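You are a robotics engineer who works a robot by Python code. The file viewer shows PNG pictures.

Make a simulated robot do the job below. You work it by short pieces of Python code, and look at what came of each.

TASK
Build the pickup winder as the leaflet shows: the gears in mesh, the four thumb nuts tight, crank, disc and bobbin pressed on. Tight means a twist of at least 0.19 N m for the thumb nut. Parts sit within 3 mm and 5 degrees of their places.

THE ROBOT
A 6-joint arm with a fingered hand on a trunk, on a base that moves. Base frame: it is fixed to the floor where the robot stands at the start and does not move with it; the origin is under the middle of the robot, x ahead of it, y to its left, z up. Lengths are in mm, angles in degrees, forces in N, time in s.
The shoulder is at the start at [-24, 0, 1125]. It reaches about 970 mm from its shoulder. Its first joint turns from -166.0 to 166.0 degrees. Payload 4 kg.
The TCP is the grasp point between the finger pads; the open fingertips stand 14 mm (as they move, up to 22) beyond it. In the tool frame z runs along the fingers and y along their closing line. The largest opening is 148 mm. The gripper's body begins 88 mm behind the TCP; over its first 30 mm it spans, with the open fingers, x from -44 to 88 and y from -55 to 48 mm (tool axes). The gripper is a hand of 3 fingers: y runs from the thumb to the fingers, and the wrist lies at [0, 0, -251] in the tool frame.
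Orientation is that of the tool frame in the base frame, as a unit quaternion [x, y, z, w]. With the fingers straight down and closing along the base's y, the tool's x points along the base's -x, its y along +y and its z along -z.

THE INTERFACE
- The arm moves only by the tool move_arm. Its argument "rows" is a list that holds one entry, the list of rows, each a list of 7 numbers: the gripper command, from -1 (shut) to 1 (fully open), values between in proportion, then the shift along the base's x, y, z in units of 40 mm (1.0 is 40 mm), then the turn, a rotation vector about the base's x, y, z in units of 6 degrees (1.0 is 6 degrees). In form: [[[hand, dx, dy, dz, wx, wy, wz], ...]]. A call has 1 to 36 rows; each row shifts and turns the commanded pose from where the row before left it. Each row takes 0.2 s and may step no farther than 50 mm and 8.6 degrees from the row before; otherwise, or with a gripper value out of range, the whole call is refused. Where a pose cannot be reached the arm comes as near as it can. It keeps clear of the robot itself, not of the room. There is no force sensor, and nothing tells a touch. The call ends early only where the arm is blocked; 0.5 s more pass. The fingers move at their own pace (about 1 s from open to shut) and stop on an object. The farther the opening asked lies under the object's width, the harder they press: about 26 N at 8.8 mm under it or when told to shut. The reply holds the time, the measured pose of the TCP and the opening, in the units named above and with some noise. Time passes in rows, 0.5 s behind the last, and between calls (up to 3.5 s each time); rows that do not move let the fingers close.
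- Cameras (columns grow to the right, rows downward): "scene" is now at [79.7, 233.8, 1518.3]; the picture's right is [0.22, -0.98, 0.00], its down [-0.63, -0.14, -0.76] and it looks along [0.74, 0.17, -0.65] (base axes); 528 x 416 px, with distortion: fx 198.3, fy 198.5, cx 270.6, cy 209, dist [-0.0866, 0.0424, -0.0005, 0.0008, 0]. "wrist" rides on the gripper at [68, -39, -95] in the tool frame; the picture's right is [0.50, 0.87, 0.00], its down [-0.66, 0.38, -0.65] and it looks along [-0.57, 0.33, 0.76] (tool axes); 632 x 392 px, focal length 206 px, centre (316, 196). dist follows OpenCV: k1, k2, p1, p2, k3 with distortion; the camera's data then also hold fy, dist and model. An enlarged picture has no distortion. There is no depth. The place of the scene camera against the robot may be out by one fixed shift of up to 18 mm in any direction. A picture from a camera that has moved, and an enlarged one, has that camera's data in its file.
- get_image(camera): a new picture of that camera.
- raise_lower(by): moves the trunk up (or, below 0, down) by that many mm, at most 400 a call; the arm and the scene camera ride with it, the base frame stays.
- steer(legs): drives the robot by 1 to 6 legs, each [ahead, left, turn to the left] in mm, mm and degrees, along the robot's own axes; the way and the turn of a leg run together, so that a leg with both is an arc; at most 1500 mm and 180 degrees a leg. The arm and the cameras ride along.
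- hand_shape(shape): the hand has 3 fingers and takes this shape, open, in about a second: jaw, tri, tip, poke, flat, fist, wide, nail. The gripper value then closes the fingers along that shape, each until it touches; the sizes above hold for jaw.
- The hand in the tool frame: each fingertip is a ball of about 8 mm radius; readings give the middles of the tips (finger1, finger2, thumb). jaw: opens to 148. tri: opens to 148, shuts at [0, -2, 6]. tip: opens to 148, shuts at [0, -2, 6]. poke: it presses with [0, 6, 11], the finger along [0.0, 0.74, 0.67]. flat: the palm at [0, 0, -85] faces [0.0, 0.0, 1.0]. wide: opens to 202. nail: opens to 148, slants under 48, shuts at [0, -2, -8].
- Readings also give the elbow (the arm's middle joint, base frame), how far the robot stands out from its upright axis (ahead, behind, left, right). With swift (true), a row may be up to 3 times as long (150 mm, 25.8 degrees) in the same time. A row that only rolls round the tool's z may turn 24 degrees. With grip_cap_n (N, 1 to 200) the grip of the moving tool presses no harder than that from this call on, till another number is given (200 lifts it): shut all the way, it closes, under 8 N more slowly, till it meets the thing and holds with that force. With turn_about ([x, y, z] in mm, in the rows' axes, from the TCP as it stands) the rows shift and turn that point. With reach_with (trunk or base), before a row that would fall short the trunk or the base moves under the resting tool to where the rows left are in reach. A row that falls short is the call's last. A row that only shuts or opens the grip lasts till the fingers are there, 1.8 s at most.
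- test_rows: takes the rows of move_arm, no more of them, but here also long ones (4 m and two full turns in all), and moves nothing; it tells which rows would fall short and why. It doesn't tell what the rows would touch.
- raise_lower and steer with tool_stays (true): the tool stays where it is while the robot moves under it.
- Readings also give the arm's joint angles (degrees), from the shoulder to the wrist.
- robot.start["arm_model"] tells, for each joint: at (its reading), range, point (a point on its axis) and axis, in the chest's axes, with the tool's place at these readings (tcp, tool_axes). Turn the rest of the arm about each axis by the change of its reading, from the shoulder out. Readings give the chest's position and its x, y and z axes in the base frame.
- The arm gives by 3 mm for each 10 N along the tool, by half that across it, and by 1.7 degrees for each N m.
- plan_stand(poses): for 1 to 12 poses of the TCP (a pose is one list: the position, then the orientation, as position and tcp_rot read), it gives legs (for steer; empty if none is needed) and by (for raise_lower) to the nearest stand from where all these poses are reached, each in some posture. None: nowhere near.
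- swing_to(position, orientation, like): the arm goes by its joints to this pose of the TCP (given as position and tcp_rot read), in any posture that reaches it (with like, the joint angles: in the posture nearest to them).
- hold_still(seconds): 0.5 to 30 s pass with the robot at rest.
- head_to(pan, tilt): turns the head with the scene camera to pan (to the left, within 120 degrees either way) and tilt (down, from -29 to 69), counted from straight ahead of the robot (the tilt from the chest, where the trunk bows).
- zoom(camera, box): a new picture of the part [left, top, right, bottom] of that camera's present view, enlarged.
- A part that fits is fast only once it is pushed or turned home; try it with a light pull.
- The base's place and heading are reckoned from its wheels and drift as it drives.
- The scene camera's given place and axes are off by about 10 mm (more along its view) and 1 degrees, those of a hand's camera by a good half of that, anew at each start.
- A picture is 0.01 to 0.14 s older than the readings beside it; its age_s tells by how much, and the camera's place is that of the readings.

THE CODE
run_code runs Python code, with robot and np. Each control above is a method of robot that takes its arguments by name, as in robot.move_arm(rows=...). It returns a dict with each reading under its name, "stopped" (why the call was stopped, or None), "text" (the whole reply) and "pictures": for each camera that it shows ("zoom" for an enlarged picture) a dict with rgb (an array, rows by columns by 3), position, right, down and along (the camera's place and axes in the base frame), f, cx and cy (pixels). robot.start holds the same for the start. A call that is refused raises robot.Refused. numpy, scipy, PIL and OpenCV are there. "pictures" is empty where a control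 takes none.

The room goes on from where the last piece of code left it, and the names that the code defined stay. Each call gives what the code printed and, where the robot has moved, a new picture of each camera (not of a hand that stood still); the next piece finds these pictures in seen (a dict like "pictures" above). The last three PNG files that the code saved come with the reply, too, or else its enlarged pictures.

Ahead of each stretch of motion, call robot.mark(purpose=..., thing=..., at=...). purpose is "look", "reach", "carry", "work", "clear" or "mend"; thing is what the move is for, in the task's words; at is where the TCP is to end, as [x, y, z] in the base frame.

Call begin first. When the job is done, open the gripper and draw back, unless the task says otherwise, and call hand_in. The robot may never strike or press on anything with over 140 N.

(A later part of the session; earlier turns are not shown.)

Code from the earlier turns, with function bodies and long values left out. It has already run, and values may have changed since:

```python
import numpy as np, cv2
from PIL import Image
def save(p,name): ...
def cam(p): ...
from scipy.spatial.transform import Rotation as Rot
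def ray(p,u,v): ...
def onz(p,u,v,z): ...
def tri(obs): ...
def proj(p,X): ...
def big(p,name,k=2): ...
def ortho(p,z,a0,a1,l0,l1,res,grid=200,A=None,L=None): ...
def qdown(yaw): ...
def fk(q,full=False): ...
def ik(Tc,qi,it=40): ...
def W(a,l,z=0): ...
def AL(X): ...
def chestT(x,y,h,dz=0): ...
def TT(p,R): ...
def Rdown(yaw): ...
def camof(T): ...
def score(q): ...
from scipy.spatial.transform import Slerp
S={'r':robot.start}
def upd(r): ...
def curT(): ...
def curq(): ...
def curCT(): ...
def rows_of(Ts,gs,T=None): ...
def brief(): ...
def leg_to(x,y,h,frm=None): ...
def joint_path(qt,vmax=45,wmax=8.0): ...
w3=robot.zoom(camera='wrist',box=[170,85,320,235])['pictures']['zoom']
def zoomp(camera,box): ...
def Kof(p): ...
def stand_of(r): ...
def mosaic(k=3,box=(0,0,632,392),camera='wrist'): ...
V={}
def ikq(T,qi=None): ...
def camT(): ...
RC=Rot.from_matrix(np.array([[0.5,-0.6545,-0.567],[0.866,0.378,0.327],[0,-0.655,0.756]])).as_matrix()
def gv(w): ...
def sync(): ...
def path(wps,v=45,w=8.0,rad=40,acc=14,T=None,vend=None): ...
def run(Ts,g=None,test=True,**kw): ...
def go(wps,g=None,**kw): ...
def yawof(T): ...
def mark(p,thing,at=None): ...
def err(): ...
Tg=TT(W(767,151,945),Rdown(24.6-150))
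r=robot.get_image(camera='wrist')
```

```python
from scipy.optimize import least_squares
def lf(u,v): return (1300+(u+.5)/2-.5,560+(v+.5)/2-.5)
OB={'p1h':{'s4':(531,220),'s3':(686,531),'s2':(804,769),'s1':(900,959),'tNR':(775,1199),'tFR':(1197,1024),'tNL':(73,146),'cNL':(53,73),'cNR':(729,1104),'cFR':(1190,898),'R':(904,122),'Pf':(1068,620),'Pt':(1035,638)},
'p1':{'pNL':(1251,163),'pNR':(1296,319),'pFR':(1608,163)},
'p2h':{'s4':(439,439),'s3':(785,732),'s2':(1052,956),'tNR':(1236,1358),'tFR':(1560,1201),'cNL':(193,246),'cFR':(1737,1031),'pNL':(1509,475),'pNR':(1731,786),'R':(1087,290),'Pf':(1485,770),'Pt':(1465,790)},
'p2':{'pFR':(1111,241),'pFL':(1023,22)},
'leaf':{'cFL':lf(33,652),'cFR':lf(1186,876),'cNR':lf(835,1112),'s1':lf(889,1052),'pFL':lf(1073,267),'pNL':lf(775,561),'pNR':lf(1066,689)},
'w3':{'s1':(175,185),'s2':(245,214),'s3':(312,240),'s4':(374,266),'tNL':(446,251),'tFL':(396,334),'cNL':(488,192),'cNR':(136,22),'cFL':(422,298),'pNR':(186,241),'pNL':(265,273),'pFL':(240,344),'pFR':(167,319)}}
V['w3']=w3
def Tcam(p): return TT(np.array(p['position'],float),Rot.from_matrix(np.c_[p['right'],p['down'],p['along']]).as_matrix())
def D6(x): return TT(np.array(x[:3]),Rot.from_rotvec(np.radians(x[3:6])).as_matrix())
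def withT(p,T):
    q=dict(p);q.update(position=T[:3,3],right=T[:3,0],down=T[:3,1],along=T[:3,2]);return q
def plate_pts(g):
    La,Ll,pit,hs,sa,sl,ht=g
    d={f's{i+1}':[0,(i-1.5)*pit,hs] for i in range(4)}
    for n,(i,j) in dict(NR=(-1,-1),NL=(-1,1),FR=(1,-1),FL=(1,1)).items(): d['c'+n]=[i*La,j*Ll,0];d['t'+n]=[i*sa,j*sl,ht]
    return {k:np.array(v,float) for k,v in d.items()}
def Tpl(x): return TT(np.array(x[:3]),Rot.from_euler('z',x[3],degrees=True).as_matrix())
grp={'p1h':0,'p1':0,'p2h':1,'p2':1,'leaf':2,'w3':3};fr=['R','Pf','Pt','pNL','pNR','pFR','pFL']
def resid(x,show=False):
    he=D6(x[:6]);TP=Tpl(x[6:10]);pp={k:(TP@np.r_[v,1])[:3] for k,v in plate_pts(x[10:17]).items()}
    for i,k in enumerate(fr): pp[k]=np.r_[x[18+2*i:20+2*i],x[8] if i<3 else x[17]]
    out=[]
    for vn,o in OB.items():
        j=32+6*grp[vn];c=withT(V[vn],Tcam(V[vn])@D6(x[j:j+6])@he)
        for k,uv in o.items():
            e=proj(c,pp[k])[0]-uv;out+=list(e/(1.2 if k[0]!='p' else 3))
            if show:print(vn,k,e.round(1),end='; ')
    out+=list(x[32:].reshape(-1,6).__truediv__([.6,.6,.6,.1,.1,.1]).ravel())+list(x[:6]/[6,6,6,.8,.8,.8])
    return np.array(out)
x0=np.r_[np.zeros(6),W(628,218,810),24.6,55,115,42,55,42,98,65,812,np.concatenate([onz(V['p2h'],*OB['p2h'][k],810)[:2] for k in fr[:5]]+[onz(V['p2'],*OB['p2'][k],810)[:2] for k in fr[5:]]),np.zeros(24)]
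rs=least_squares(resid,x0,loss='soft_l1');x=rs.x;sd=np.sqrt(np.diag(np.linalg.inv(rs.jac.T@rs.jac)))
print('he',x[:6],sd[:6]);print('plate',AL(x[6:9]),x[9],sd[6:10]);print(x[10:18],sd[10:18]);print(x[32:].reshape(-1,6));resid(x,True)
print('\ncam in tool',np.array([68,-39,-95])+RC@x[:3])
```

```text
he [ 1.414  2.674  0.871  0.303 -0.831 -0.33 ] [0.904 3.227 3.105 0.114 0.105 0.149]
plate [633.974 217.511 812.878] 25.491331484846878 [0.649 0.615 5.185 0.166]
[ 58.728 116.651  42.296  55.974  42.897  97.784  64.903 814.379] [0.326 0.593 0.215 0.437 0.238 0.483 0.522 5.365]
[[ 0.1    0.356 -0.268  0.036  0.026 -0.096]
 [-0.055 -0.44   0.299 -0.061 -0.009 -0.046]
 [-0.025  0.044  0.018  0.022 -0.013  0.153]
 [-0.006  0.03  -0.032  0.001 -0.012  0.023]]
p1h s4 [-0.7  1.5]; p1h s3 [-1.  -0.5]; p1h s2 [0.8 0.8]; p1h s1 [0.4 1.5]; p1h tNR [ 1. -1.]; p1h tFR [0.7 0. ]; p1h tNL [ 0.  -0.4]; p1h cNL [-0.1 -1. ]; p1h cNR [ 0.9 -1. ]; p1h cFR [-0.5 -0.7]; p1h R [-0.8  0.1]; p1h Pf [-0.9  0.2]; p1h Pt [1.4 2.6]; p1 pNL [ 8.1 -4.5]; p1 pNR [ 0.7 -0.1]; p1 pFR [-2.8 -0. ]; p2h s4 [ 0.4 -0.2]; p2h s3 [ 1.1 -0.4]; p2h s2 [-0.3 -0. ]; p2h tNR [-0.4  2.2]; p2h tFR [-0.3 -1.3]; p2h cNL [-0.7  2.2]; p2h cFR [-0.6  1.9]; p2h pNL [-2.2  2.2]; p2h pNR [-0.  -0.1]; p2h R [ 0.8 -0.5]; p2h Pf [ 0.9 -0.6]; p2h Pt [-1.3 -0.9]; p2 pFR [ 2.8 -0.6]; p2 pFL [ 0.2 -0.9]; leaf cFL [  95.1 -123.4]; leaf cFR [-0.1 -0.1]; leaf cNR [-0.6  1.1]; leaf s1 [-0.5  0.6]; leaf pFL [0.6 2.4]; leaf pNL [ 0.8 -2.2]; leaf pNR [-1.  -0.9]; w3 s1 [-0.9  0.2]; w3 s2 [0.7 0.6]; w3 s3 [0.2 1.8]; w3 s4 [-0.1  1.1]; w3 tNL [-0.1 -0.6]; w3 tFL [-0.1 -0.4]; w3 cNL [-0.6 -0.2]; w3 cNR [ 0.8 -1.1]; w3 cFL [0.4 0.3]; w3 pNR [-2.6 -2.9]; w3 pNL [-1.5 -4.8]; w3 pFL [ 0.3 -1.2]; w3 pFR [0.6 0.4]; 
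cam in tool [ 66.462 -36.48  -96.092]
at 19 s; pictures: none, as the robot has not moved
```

```python
del OB['leaf']['cFL']
rs=least_squares(resid,x,loss='soft_l1');x=rs.x;print(x[:6],x[10:17])
TNOM=TT(np.array([68,-39,-95.]),RC)
HE=D6(x[:6])
def toolcam(p,HE_=None): return withT(p,TNOM@(HE if HE_ is None else HE_))
def draw_sphere(im,c,X,r,col=(255,0,0)):
    d=X-c['position'];D=np.linalg.norm(d);d/=D;u=np.cross(d,[0.3,0.2,1]);u/=np.linalg.norm(u);v=np.cross(d,u)
    t=np.linspace(0,2*np.pi,60);pts=X-d*r*r/D+r*np.sqrt(1-(r/D)**2)*(np.outer(np.cos(t),u)+np.outer(np.sin(t),v))
    cv2.polylines(im,[(proj(c,pts)*16).astype(np.int32)],True,col,1,cv2.LINE_AA,4)
im=V['p1']['rgb'].copy();c=toolcam(V['p1'])
for t in V['p1']['tips']:draw_sphere(im,c,t,8)
Image.fromarray(im[230:880,330:1580]).save('a.png')
V['f2']=mosaic(6,(216,120,416,260));im=V['f2']['rgb'].copy();c=toolcam(V['f2'])
for t in [(20,11.5,6),(-20,11.5,6),(0,-23,6)]:draw_sphere(im,c,np.array(t,float),8)
Image.fromarray(im).save('b.png')
```

```text
[ 1.554  2.584  1.018  0.253 -0.893 -0.267] [ 58.744 116.524  42.272  55.968  42.889  97.719  64.844]
at 19 s; pictures: a.png, b.png
```

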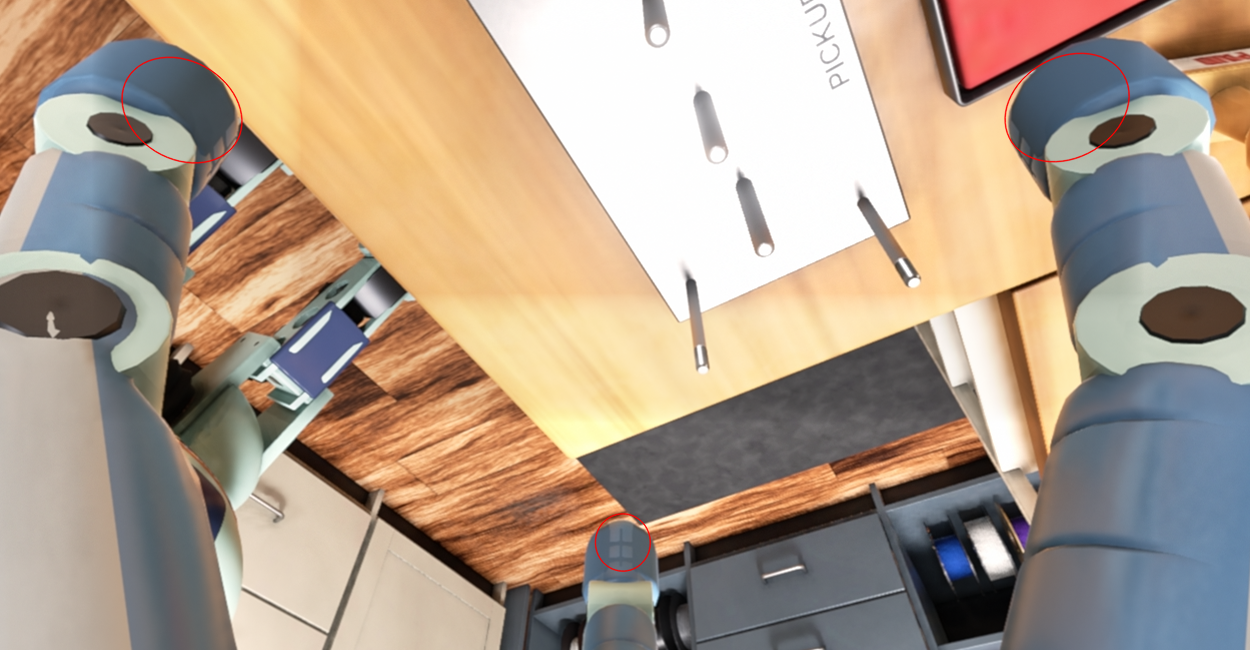

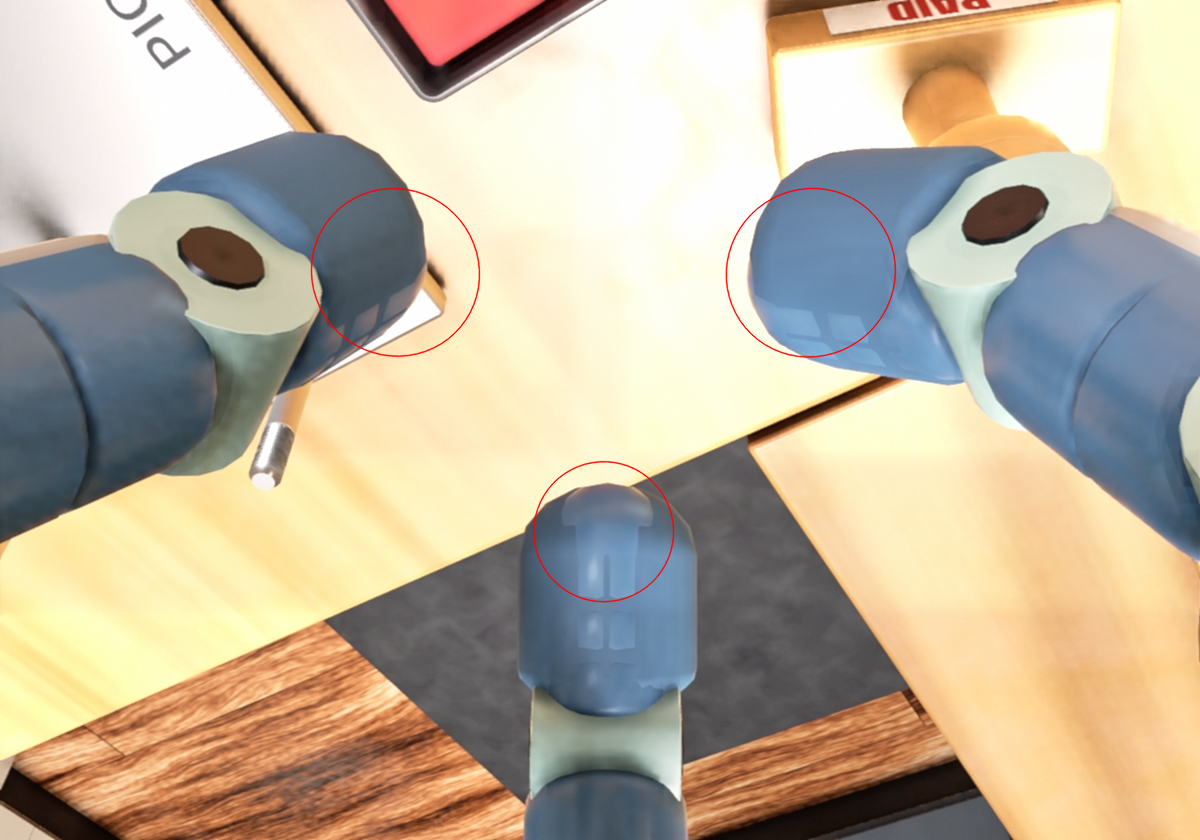

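```python
upd(robot.hold_still(seconds=0.5));err();print(S['r']['fingertips'])
V['f2']=mosaic(6,(216,120,416,260));im=V['f2']['rgb'].copy();c=toolcam(V['f2'])
for t in V['f2']['tips']:draw_sphere(im,c,np.array(t,float),8)
Image.fromarray(im).save('b.png')
```

```text
cam-cmd [-0.24 -0.99  0.13] [0.13 0.03 0.02] read-cmd [-0.6 -1.6  0.5] w 30.6 q [ 1.3 46.8 61.4  0.2 64.2 58.7] t 19.3
[[11.3, 7.3, 1.3], [-11.9, 6.6, 2.3], [0.2, -19.2, 2.6]]
at 19 s; pictures: scene, wrist, b.png
```

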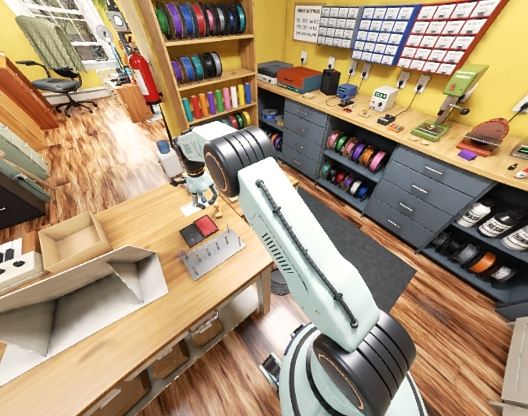

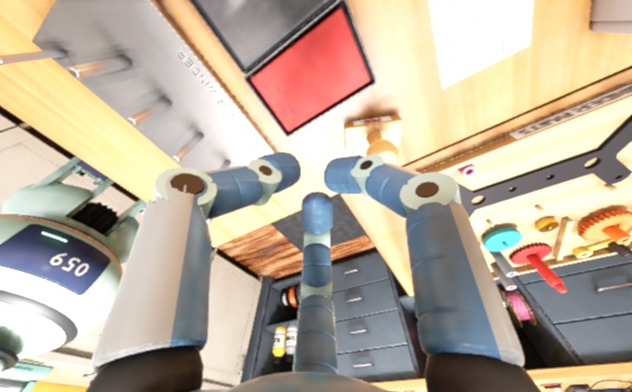

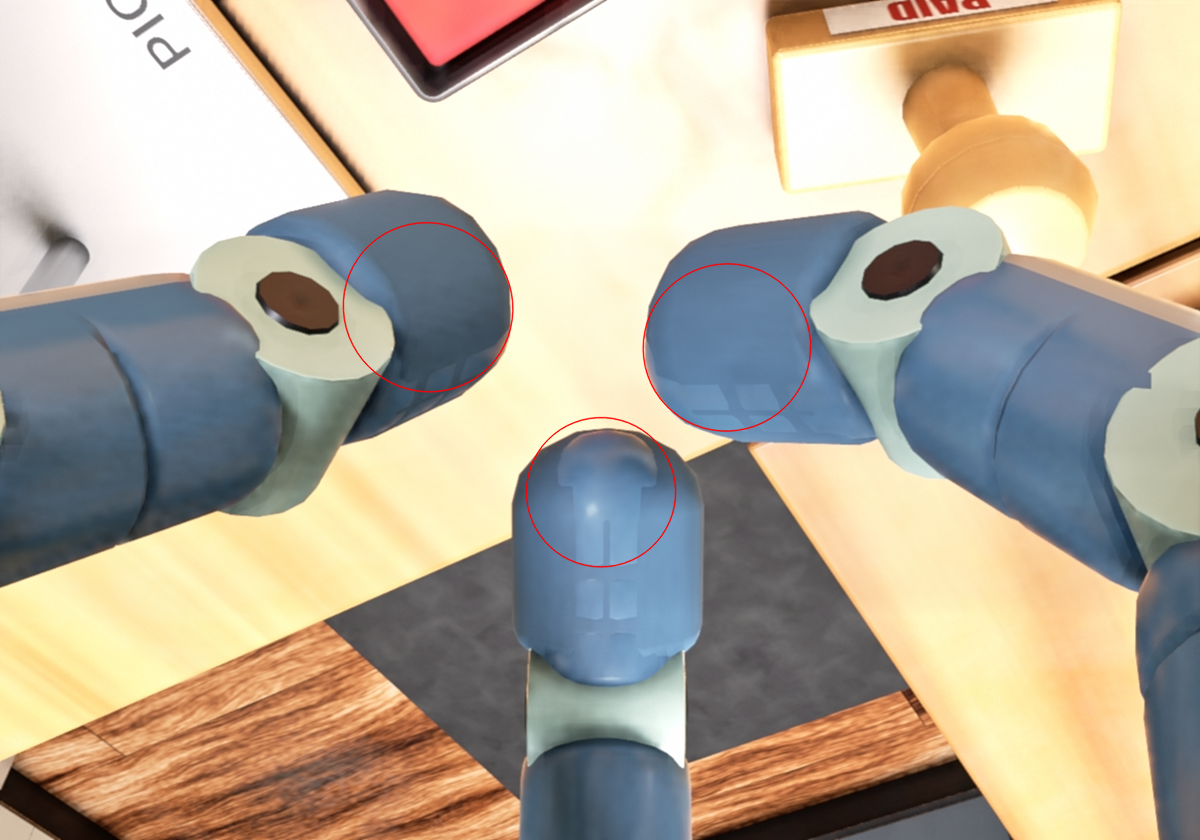

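```python
upd(robot.hold_still(seconds=1.0));err();print(S['r']['fingertips'])
```

```text
cam-cmd [-0.25 -0.89  0.12] [0.13 0.03 0.02] read-cmd [-0.6 -1.6  0.5] w 30.5 q [ 1.3 46.8 61.4  0.2 64.2 58.7] t 20.3
[[20.2, 11.3, 6.4], [-19.9, 11.1, 6.1], [-0.7, -23.1, 5.4]]
at 20 s; pictures: scene, wrist
```

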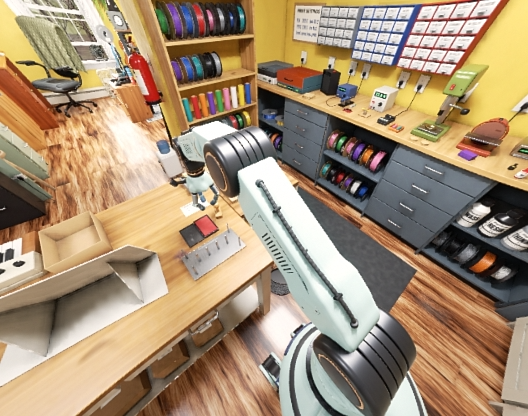

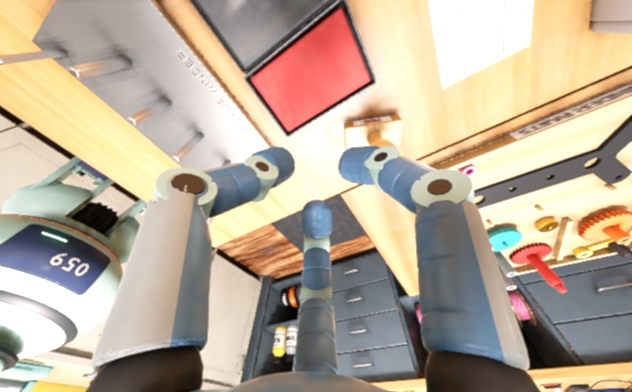

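```python
def joint_rz(c,u,v,which,w=10.):
    o,d=ray(c,u,v)
    e=np.array([0,-1,0.]) if which=='L' else np.array([np.cos(np.pi/6),.5,0]);n=np.cross([0,0,1.],e);n*=np.sign(n@o)
    X=o+d*(w-n@o)/(n@d);return round(X@e,1),round(X[2],1)
c=toolcam(seen['wrist'])
print('w30',joint_rz(c,262,167,'L'),joint_rz(c,381,156,'R'),joint_rz(c,184,184,'L',11),joint_rz(c,438,187,'R',11))
c=toolcam(V['p1'])
print('open',joint_rz(c,450,358,'L'),joint_rz(c,1452,360,'R'),joint_rz(c,385,537,'L',11),joint_rz(c,1522,543,'R',11))
def cc(p): return withT(p,Tcam(p)@HE)
# robot's own front wheels as seen from p1
for u,v in [(615,395),(700,480),(740,525)]: print('wheel',[AL(onz(cc(V['p1']),u,v,z)).round(0) for z in (50,120)])
print('base',AL([*S['r']['robot x, y, heading'][:2],0]))
for k,(a,b) in {'pink':((1785,443),(1408,510)),'disc':((1797,676),(1514,735)),'post1':((1807,763),(1534,823)),'post2':((1783,807),(1534,863)),'hole':((1869,506),(1538,568))}.items():
    X,e=tri([(cc(V['p1']),*a),(cc(V['p2']),*b)]);print(k,AL(X).round(1),e)
print('table corner',AL(onz(cc(V['p1']),908,688,805)),AL(onz(cc(V['p1']),1330,523,805)),AL(onz(cc(V['p2']),1025,583,805)))
```

```text
w30 (np.float64(33.5), np.float64(-17.4)) (np.float64(40.0), np.float64(-13.1)) (np.float64(53.8), np.float64(-44.6)) (np.float64(51.6), np.float64(-44.2))
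open (np.float64(77.7), np.float64(-19.0)) (np.float64(77.3), np.float64(-19.6)) (np.float64(65.7), np.float64(-50.1)) (np.float64(66.3), np.float64(-50.9))
wheel [array([-82., 196.,  50.]), array([-32., 202., 120.])]
wheel [array([-75.,  -1.,  50.]), array([-26.,  19., 120.])]
wheel [array([ -80., -117.,   50.]), array([-30., -89., 120.])]
base [136.819 163.593   0.   ]
pink [895.7  -3.2 822.4] [0.6, 0.6]
disc [ 927.7 -180.9  832.3] [0.0, 0.0]
post1 [ 922.7 -231.7  857.6] [0.1, 0.1]
post2 [ 924.5 -290.1  856.2] [0.1, 0.1]
hole [948.9 -78.1 812. ] [0.4, 0.4]
table corner [466.406  26.319 805.   ] [725.434  30.468 805.   ] [735.528  26.296 805.   ]
at 20 s; pictures: none, as the robot has not moved
```

```python
b=np.array([*S['r']['robot x, y, heading'][:2],0]);print(robot.start['trunk travel left (down, up)'])
for az in (0,45,90,135):
  for d in (690,700,710,720,735):
    p=b+d*np.array([np.cos(np.radians(24.8+az)),np.sin(np.radians(24.8+az)),0])+[0,0,820]
    t=robot.test_rows(rows=[rows_of([TT(p,Rdown(24.6-130+az))],[0],S['cmd'])])['text'].split('\n')[0]
    print(az,d,t[:230])
for pr in [[(896,-3)],[(850,-85)],[(896,-3),(850,-85),(634,281)],[(878,-190)],[(870,-232)],[(870,-290)],[(925,-290)],[(928,-181)],[(970,-78)]]:
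    r=robot.plan_stand(poses=[list(W(a,l,820))+list(qdown(24.6-120)) for a,l in pr]);print(pr,stand_of(r))
```

```text
[-275.0, 42.0]
0 690 every row is in reach
0 700 would fall short: row 1 (row 1: the arm is stretched; short by 3.0 mm and 0.0 degrees; another posture of the arm reaches the last pose; with reach_with the robot looks for a place from which the rows are in reach)
0 710 would fall short: row 1 (row 1: the arm is stretched; short by 19.0 mm and 3.0 degrees; no clear posture reaches the last pose from here; it does with the base 100.0 mm ahead and 0.0 to the left; it does with the tool turned by [7
0 720 would fall short: row 1 (row 1: the arm is stretched; short by 34.0 mm and 4.0 degrees; no clear posture reaches the last pose from here; it does with the base 100.0 mm ahead and 0.0 to the left; it does with the tool turned by [1
0 735 would fall short: row 1 (row 1: the arm is stretched; short by 54.0 mm and 6.0 degrees; no clear posture reaches the last pose from here; it does with the base 100.0 mm ahead and 0.0 to the left; it does with the tool turned by [1
45 690 every row is in reach
45 700 every row is in reach
45 710 would fall short: row 1 (row 1: the arm is stretched; short by 7.0 mm and 1.0 degrees; no clear posture reaches the last pose from here; it does with the base 100.0 mm ahead and 0.0 to the left; it does with the tool turned by [14
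45 720 would fall short: row 1 (row 1: the arm is stretched; short by 26.0 mm and 3.0 degrees; no clear posture reaches the last pose from here; it does with the base 100.0 mm ahead and 0.0 to the left; it does with the tool turned by [2
45 735 would fall short: row 1 (row 1: the arm is stretched; short by 56.0 mm and 6.0 degrees; no clear posture reaches the last pose from here; it does with the base 71.0 mm ahead and 71.0 to the left; it does with the tool turned by [2
90 690 every row is in reach
90 700 every row is in reach
90 710 every row is in reach
90 720 every row is in reach
90 735 would fall short: row 1 (row 1: the arm is stretched; short by 16.0 mm and 2.0 degrees; no clear posture reaches the last pose from here; it does with the base 71.0 mm ahead and 71.0 to the left; it does with the tool turned by [1
135 690 would fall short: row 1 (row 1: joint 3 at its end (1 is at the shoulder); short by 740.0 mm and 93.0 degrees; another posture of the arm reaches the last pose; with reach_with the robot looks for a place from which the rows are i
135 700 would fall short: row 1 (row 1: joint 3 at its end (1 is at the shoulder); short by 746.0 mm and 93.0 degrees; another posture of the arm reaches the last pose; with reach_with the robot looks for a place from which the rows are i
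135 710 would fall short: row 1 (row 1: joint 3 at its end (1 is at the shoulder); short by 752.0 mm and 93.0 degrees; another posture of the arm reaches the last pose; with reach_with the robot looks for a place from which the rows are i
135 720 would fall short: row 1 (row 1: joint 3 at its end (1 is at the shoulder); short by 758.0 mm and 93.0 degrees; another posture of the arm reaches the last pose; with reach_with the robot looks for a place from which the rows are i
135 735 would fall short: row 1 (row 1: joint 3 at its end (1 is at the shoulder); short by 760.0 mm and 92.0 degrees; another posture of the arm reaches the last pose; with reach_with the robot looks for a place from which the rows are i
[(896, -3)] (array([361., 389.]), 0, 0.0)
[(850, -85)] (array([213., -61.]), 0, 0.0)
[(896, -3), (850, -85), (634, 281)] (array([213., -61.]), -90, 0.0)
[(878, -190)] (array([ 289., -436.]), -60, 0.0)
[(870, -232)] (array([ 213., -286.]), 0, 0.0)
[(870, -290)] (array([ 289., -436.]), -60, 0.0)
[(925, -290)] (array([ 289., -436.]), -60, 0.0)
[(928, -181)] (array([ 289., -436.]), -90, 0.0)
[(970, -78)] None
at 20 s; pictures: scene, wrist
```

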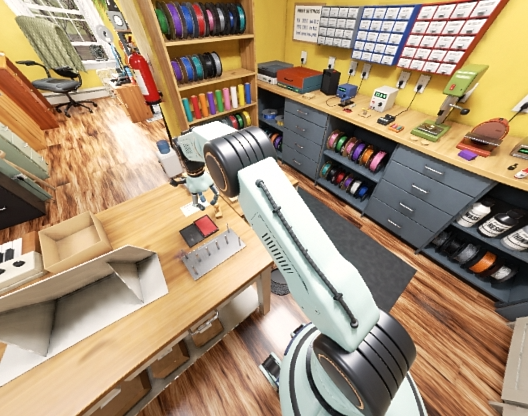

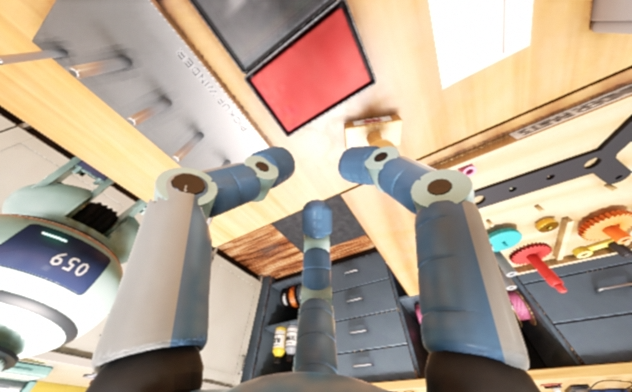

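```python
b1=zoomp('scene',[230,260,430,416]);save(b1,'a.png')
Image.fromarray(V['p1']['rgb'][330:800,420:800]).resize((760,940),Image.LANCZOS).save('b.png')
S3=robot.get_image(camera='scene')['pictures']['scene']
Image.fromarray(np.hstack([ortho(S3,0,-200,900,-600,600,2,100),ortho(S3,300,-200,900,-600,600,2,100)])).save('c.png')
```

```text
at 20 s; pictures: a.png, b.png, c.png
```

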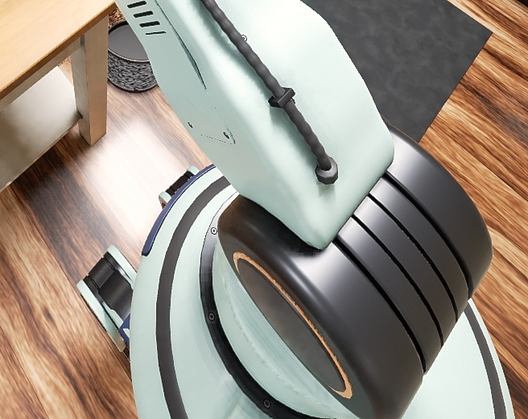

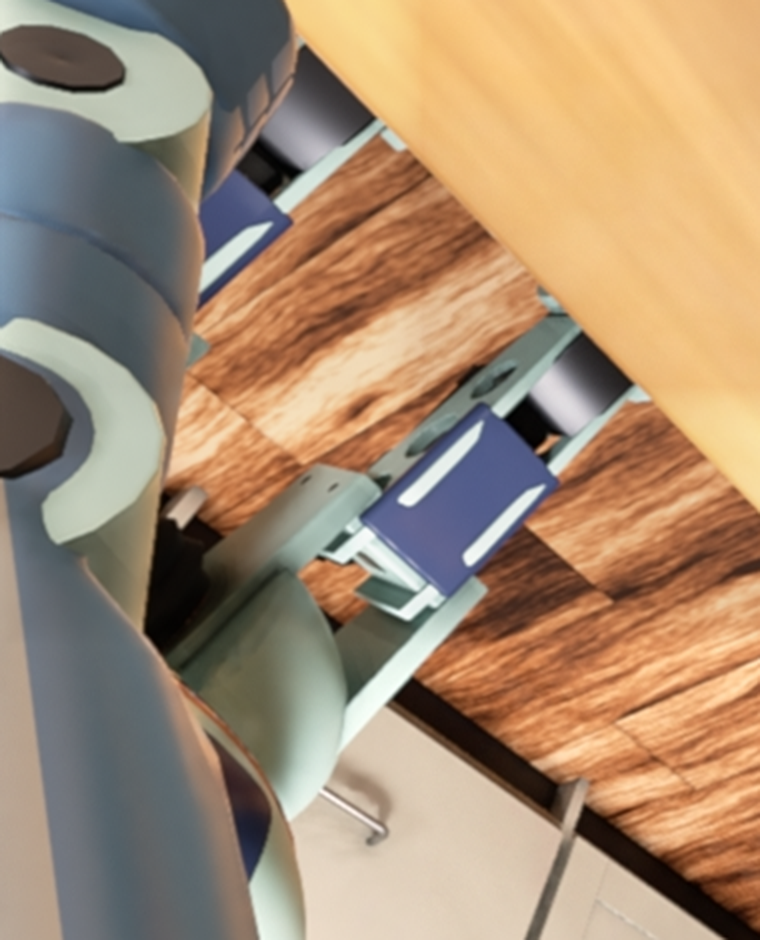

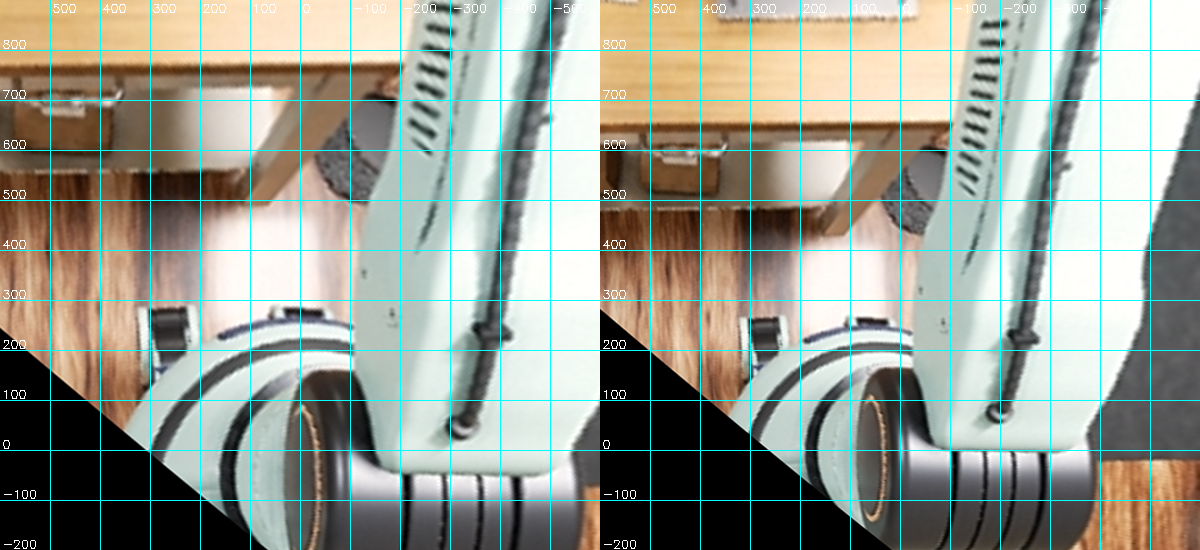

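```python
def drive(wps,h=None):
    frm=list(S['r']['robot x, y, heading']);legs=[]
    for w in wps:
        p=W(w[0],w[1]);hh=24.8+(w[2] if len(w)>2 else 0)
        legs.append(leg_to(p[0],p[1],hh,frm));frm=[p[0],p[1],hh]
    r=upd(robot.steer(legs=legs));sync()
    b=r['robot x, y, heading'];print('base',AL([b[0],b[1],0])[:2].round(1),b[2],'tcp',AL(S['cmd'][:3,3]).round(1),'t',r['time_s'])
    return r
mark('reach','purple spacer',W(865,-53,945))
drive([(235,-40)])
V['t1']=mosaic(3);save(V['t1'],'a.png')
```

```text
STOPPED stopped in leg 1: the robot was blocked (the scanner: something stands in the base's way); the commanded pose is now the measured one
base [227.4 -29.4] 24.9 tcp [856.9 -37.3 944.7] t 26.7
at 27 s; pictures: scene, wrist, a.png
```

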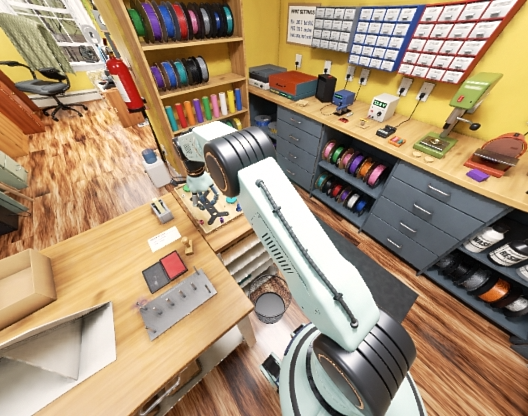

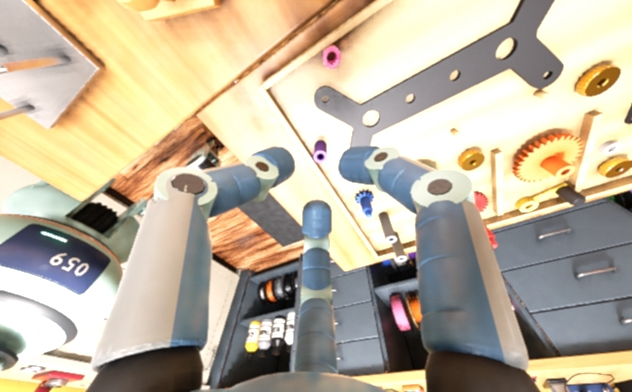

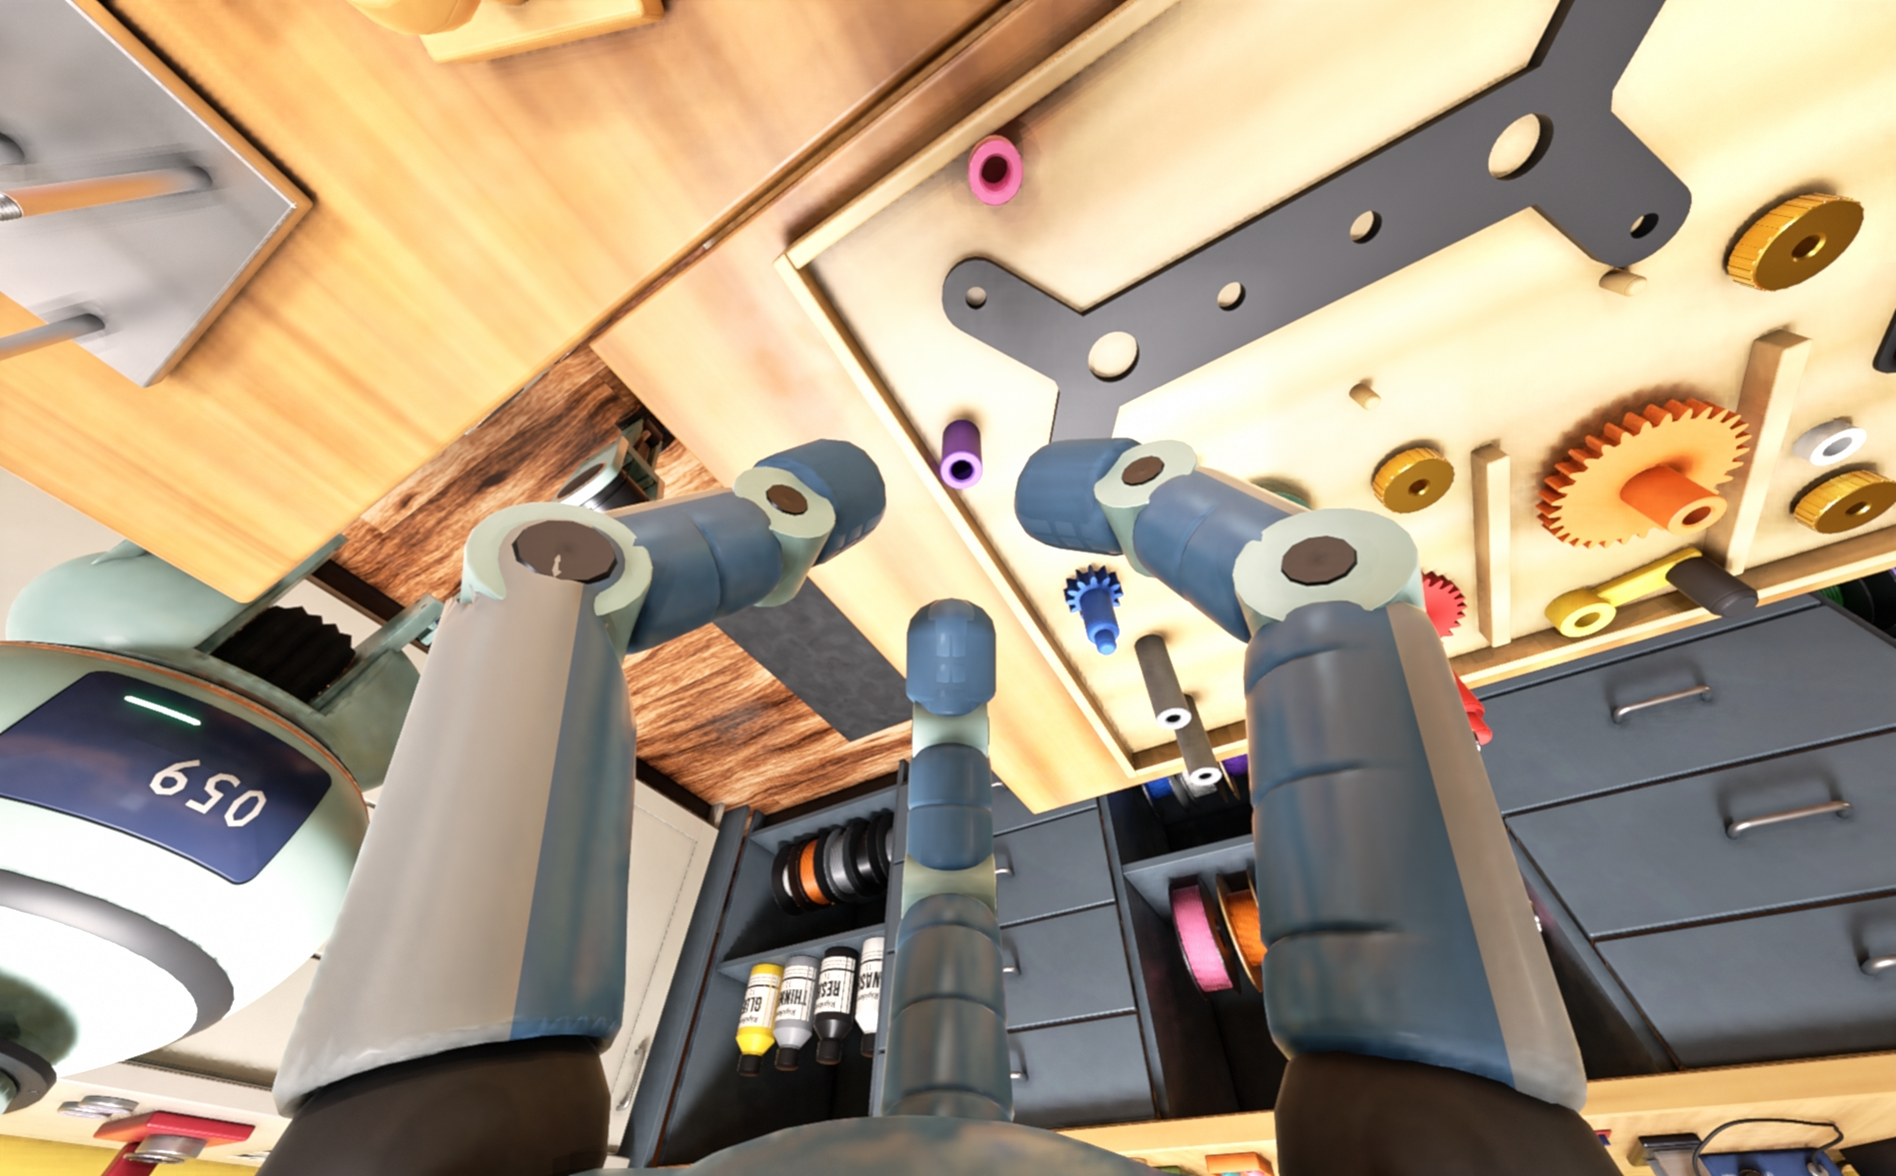

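```python
V['t1h']=mosaic(6,(250,20,420,260));save(V['t1h'],'a.png')
c=cc(V['t1'])
Image.fromarray(ortho(c,812,790,1190,-330,40,0.4,50)).save('b.png')
```

```text
at 27 s; pictures: a.png, b.png
```

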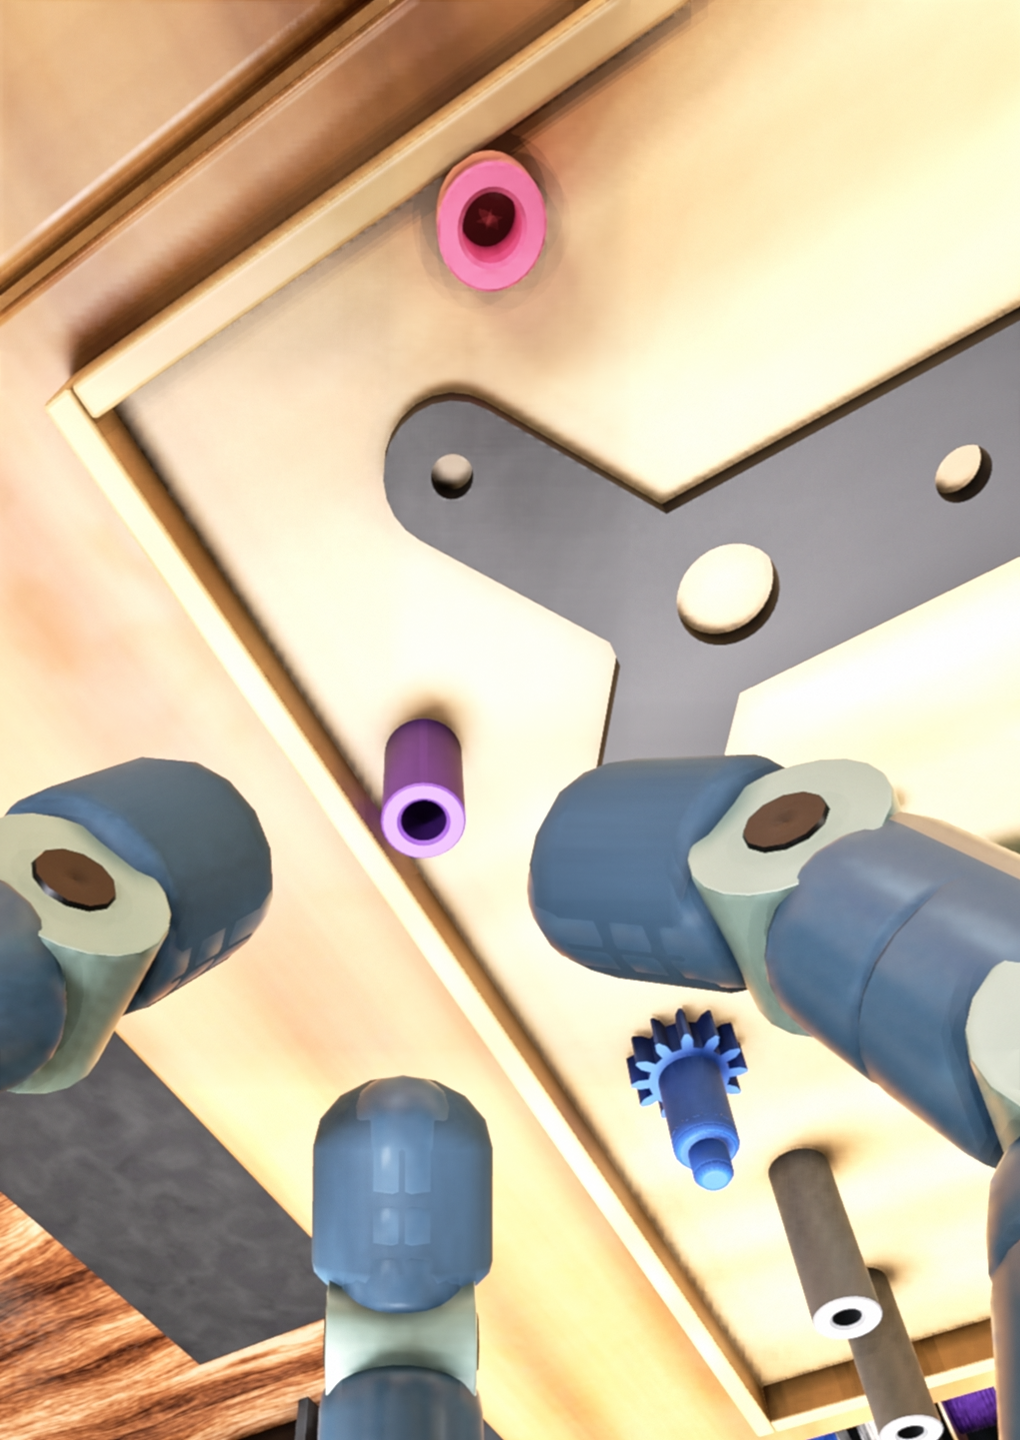

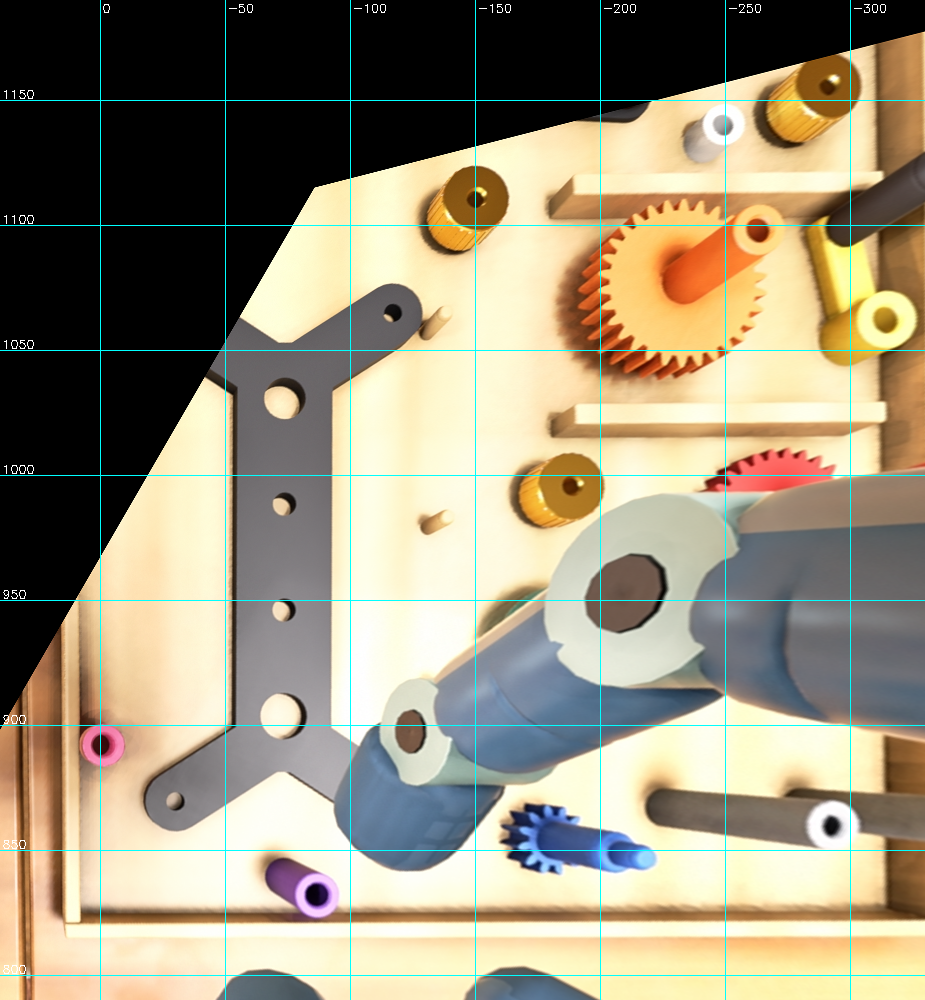

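```python
from scipy import ndimage as ndi
EZ=np.array([0,0,1.])
def basis(ax):
    ax=np.array(ax,float)/np.linalg.norm(ax);u=np.array([1.,0,0])-ax*ax[0];u/=np.linalg.norm(u);return u,np.cross(ax,u),ax
def circ(c,C,r,ax=EZ,part='all',n=48):
    u,v,ax=basis(ax);d=c['position']-C;a0=np.arctan2(d@v,d@u);rho=np.hypot(d@u,d@v);h=np.arccos(min(0.95,r/max(rho,1e-6)))
    t={'all':np.linspace(0,2*np.pi,n,endpoint=False),'front':np.linspace(-h*.9,h*.9,n//2),'back':np.linspace(h*1.1,2*np.pi-h*1.1,n//2)}[part] if isinstance(part,str) else np.radians(np.linspace(*part,n//2))
    t=t+a0
    return C+r*(np.outer(np.cos(t),u)+np.outer(np.sin(t),v)),-np.outer(np.sin(t),u)+np.outer(np.cos(t),v)
def sil(c,C0,C1,r,n=10):
    u,v,ax=basis(C1-C0);d=c['position']-C0;a0=np.arctan2(d@v,d@u);rho=np.hypot(d@u,d@v);h=np.arccos(min(0.95,r/max(rho,1e-6)))
    s=np.linspace(0,1,n)[:,None];P=np.vstack([C0+(C1-C0)*s+r*(np.cos(a0+k*h)*u+np.sin(a0+k*h)*v) for k in(-1,1)])
    return P,np.tile(ax,(2*n,1))
def seg(P0,P1,n=20):
    s=np.linspace(0.03,.97,n)[:,None];d=(P1-P0)/np.linalg.norm(P1-P0);return P0+(P1-P0)*s,np.tile(d,(n,1))
def finger_chain(tip):
    R=np.hypot(tip[0],tip[1]);e=np.array([tip[0]/R,tip[1]/R,0])
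    dr=np.interp(R,[8,23,50,82],[28,37,57,77.5]);dz=np.interp(R,[8,23,50,82],[-10,-15,-18.5,-19.3]);pr=np.interp(R,[8,23,82],[49,52.5,66]);pz=np.interp(R,[8,23,82],[-43,-44.4,-50.5])
    return [(np.array(tip,float),9.5),(e*dr+[0,0,dz+tip[2]-6],13),(e*pr+[0,0,pz],15),(e*30+[0,0,-98],15)]
def fmask(p):
    m=np.zeros(p['rgb'].shape[:2],np.uint8);c=toolcam(p)
    for tip in p['tips']:
        ch=finger_chain(tip)
        for (a,ra),(b,rb) in zip(ch[:-1],ch[1:]):
            for s in np.linspace(0,1,7):
                X=a+(b-a)*s;r=ra+(rb-ra)*s
                if (X-c['position'])@c['along']<r+3:continue
                d=X-c['position'];D=np.linalg.norm(d);d/=D;u=np.cross(d,[0.3,0.2,1]);u/=np.linalg.norm(u);v=np.cross(d,u);t=np.linspace(0,2*np.pi,24)
                cv2.fillConvexPoly(m,np.clip(proj(c,X-d*r*r/D+r*np.sqrt(1-(r/D)**2)*(np.outer(np.cos(t),u)+np.outer(np.sin(t),v))),-9000,9000).astype(np.int32),1)
    return m
def prep(p):
    if 'sm' not in p:
        p['sm']=cv2.GaussianBlur(p['rgb'].astype(np.float32),(0,0),0.8);p['fm']=fmask(p) if 'tips' in p else np.zeros(p['rgb'].shape[:2],np.uint8)
def find_edges(c,P,Tn,w,minG=2.5,usemask=True):
    uv=proj(c,P);t=proj(c,P+Tn*0.05)-uv;t/=np.linalg.norm(t,axis=1)[:,None]+1e-12;nr=np.c_[-t[:,1],t[:,0]]
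    s=np.arange(-w-2,w+2.01,0.5);prof=0
    for k in(-2,-1,0,1,2):
        q=(uv[:,None]+nr[:,None]*s[None,:,None]+t[:,None]*k).astype(np.float32);prof=prof+cv2.remap(c['sm'],q[...,0],q[...,1],cv2.INTER_LINEAR,borderMode=cv2.BORDER_REPLICATE)/5
    g=np.linalg.norm(prof[:,2:]-prof[:,:-2],axis=2);s=s[1:-1];gw=g*np.exp(-0.5*(s/(0.7*w))**2)
    gw[:,1:-1]*=((g[:,1:-1]>=g[:,:-2])&(g[:,1:-1]>=g[:,2:]));gw[:,0]=0;gw[:,-1]=0
    i=gw.argmax(1).clip(1,len(s)-2);ar=np.arange(len(i));a,b,d=g[ar,i-1],g[ar,i],g[ar,i+1]
    off=s[i]+0.5*np.clip(0.5*(a-d)/(a-2*b+d-1e-9),-1,1);H_,W_=c['sm'].shape[:2]
    ok=(b>minG)&(gw.max(1)>0)&(uv[:,0]>3)&(uv[:,0]<W_-4)&(uv[:,1]>3)&(uv[:,1]<H_-4)&((P-c['position'])@c['along']>10)
    if usemask: ok&=c['fm'][uv[:,1].clip(0,H_-1).astype(int),uv[:,0].clip(0,W_-1).astype(int)]==0
    return uv+nr*off[:,None],nr,ok,np.minimum(1,np.sqrt(b/12))
def cat(L): return np.vstack([a for a,b in L]),np.vstack([b for a,b in L])
def fit(cs,model,x0,sig,ws=(12,7,4,3),usemask=True,minG=2.5):
    cs=cs if isinstance(cs,list) else [cs];x0=np.array(x0,float);x=x0.copy();sig=np.array(sig,float)
    for c in cs:prep(c)
    for w in ws:
        E=[find_edges(c,*cat(model(c,x)),w,minG,usemask) for c in cs]
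        def f(x):
            return np.concatenate([(((proj(c,cat(model(c,x))[0])-e)*n).sum(1)*wt)[ok] for c,(e,n,ok,wt) in zip(cs,E)]+[(x-x0)/sig])
        nE=sum(e[2].sum() for e in E);sc_=max(0.7,w/5)
        def rho(z):
            out=np.vstack([np.log1p(z),1/(1+z),-1/(1+z)**2]);out[0,nE:]=z[nE:];out[1,nE:]=1;out[2,nE:]=0;return out
        rs=least_squares(f,x,loss=rho,f_scale=sc_,x_scale=np.minimum(sig,1),max_nfev=30);x=rs.x
    r=f(x)[:nE];S['fit']=(cs,model,x,E)
    S['sd']=np.sqrt(np.diag(np.linalg.pinv(rs.jac.T@rs.jac)));S['q']=f"n={nE} in={np.mean(np.abs(r)<1):.2f} med={np.median(np.abs(r)):.2f}"
    return x
def overlay(c,L,name=None,crop=True,k=2,pad=40,im=None):
    P,_=cat(L);uv=proj(c,P[(P-c['position'])@c['along']>10]);H_,W_=c['rgb'].shape[:2]
    x0,y0,x1,y1=(0,0,W_,H_) if not crop else (int(max(0,uv[:,0].min()-pad)),int(max(0,uv[:,1].min()-pad)),int(min(W_,uv[:,0].max()+pad)),int(min(H_,uv[:,1].max()+pad)))
    im=cv2.resize(c['rgb'][y0:y1,x0:x1],None,fx=k,fy=k,interpolation=cv2.INTER_CUBIC)
    for u,v in uv:
        if abs(u)<1e4 and abs(v)<1e4: cv2.circle(im,(int(((u-x0+.5)*k-.5)*8),int(((v-y0+.5)*k-.5)*8)),10,(0,255,0),-1,cv2.LINE_AA,3)
    if name:Image.fromarray(im).save(name)
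    return im
def showfit(name=None,i=0,**kw):
    cs,model,x,E=S['fit'];return overlay(cs[i],model(cs[i],x),name,**kw)
def hcat(ims,name):
    h=max(i.shape[0] for i in ims);Image.fromarray(np.hstack([np.pad(i,((0,h-i.shape[0]),(0,4),(0,0))) for i in ims])).save(name)
def tube(c,x,y,z0,z1,r,ri,ax=EZ,bottom=True):
    C0=np.array([x,y,z0]);C1=C0+np.array(ax)*(z1-z0);L=[circ(c,C1,r,ax),sil(c,C0,C1,r)]
    if ri:L.append(circ(c,C1,ri,ax))
    if bottom:L.append(circ(c,C0,r,ax,'front'))
    return L
ZF=807.5
c=cc(V['t1h']);p=onz(c,423,820,833.5)
xp=fit(c,lambda c,x:tube(c,x[0],x[1],ZF,x[2],x[3],x[4]),[p[0],p[1],833.5,8,4.5],[5,5,5,1,1]);print('purple',AL([xp[0],xp[1],xp[2]]),xp[3:],S['q'],S['sd']);i1=showfit()
p=onz(c,491,226,823.5)
xk=fit(c,lambda c,x:[circ(c,np.array([x[0],x[1],823.5]),x[2]),circ(c,np.array([x[0],x[1],823.5]),x[3])],[p[0],p[1],8,4.5],[5,5,1,1],ws=(6,4,3));print('pink',AL([xk[0],xk[1],823.5]),xk[2:],S['q']);i2=showfit()
hcat([i1,i2],'a.png')
for z in (818,821.5,824):
    print(z,[AL(onz(c,u,v,z)).round(1) for u,v in [(95,417),(450,175),(690,10),(770,1410),(400,870)]])
print([AL(onz(c,u,v,ZF)).round(1) for u,v in [(115,407),(765,1385),(380,775)]])
```

```text
purple [838.406 -75.698 834.155] [7.975 4.263] n=140 in=0.99 med=0.23 [0.028 0.08  0.152 0.037 0.036]
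pink [892.317  -0.    823.5  ] [8.03 4.34] n=95 in=0.82 med=0.20
818 [array([823.6,   8.7, 818. ]), array([889.9,   8.1, 818. ]), array([927.2,   8. , 818. ]), array([ 826.3, -318.7,  818. ]), array([823.9, -91.7, 818. ])]
821.5 [array([824.8,   9. , 821.5]), array([890. ,   8.4, 821.5]), array([926.7,   8.3, 821.5]), array([ 827.4, -313.3,  821.5]), array([825. , -89.8, 821.5])]
824 [array([825.6,   9.2, 824. ]), array([890.1,   8.6, 824. ]), array([926.4,   8.5, 824. ]), array([ 828.2, -309.4,  824. ]), array([825.9, -88.5, 824. ])]
[array([824.2,   7.3, 807.5]), array([ 826.2, -320.9,  807.5]), array([828.4, -75.3, 807.5])]
at 27 s; pictures: a.png
```

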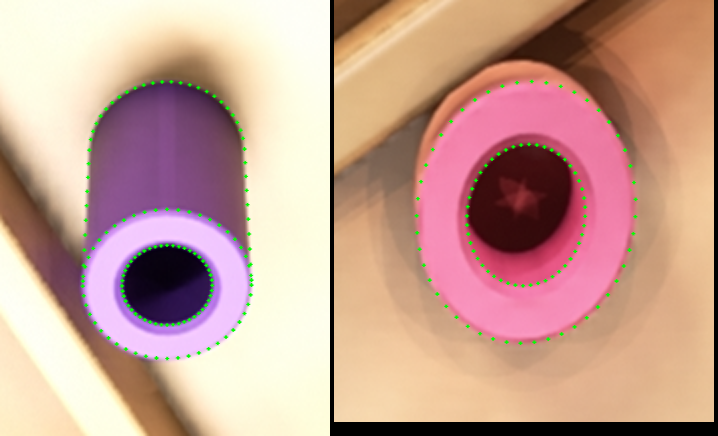

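```python
def Rcam(az): return Rdown(24.6+az-210)   # az: where the hand camera stands, counted from the table's depth axis
def P3(x,z): return np.array([x[0],x[1],z])
mark('reach','purple spacer',P3(xp,836))
go([TT(P3(xp,880),Rcam(60)),TT(P3(xp,862),Rcam(60))]);err()
V['h1']=mosaic(6,(211,60,421,250));c=cc(V['h1'])
xq=fit(c,lambda c,x:tube(c,x[0],x[1],x[2]-26.5,x[2],8,4.25),[xp[0],xp[1],834],[5,5,5],ws=(25,12,6,3));print('purple',AL(xq),S['q'],S['sd'])
X,e=tri([(cc(V['t1h']),*proj(cc(V['t1h']),xp[:3])[0]),(c,*proj(c,xq)[0])]);print(AL(X),e)
showfit('a.png',crop=False,k=1)
```

```text
cam-cmd [ 2.59 -0.42  0.37] [-0.04  0.07  0.31] read-cmd [ 1.4 -0.1  1.6] w 30.5 q [ 4.8 50.6 68.5  0.8 53.3 54.8] t 28.1
purple [841.049 -76.252 834.498] n=140 in=0.84 med=0.34 [0.026 0.119 0.208]
[ 823.045 -104.651  777.966] [0.9, 0.9]
at 28 s; pictures: scene, wrist, a.png
```

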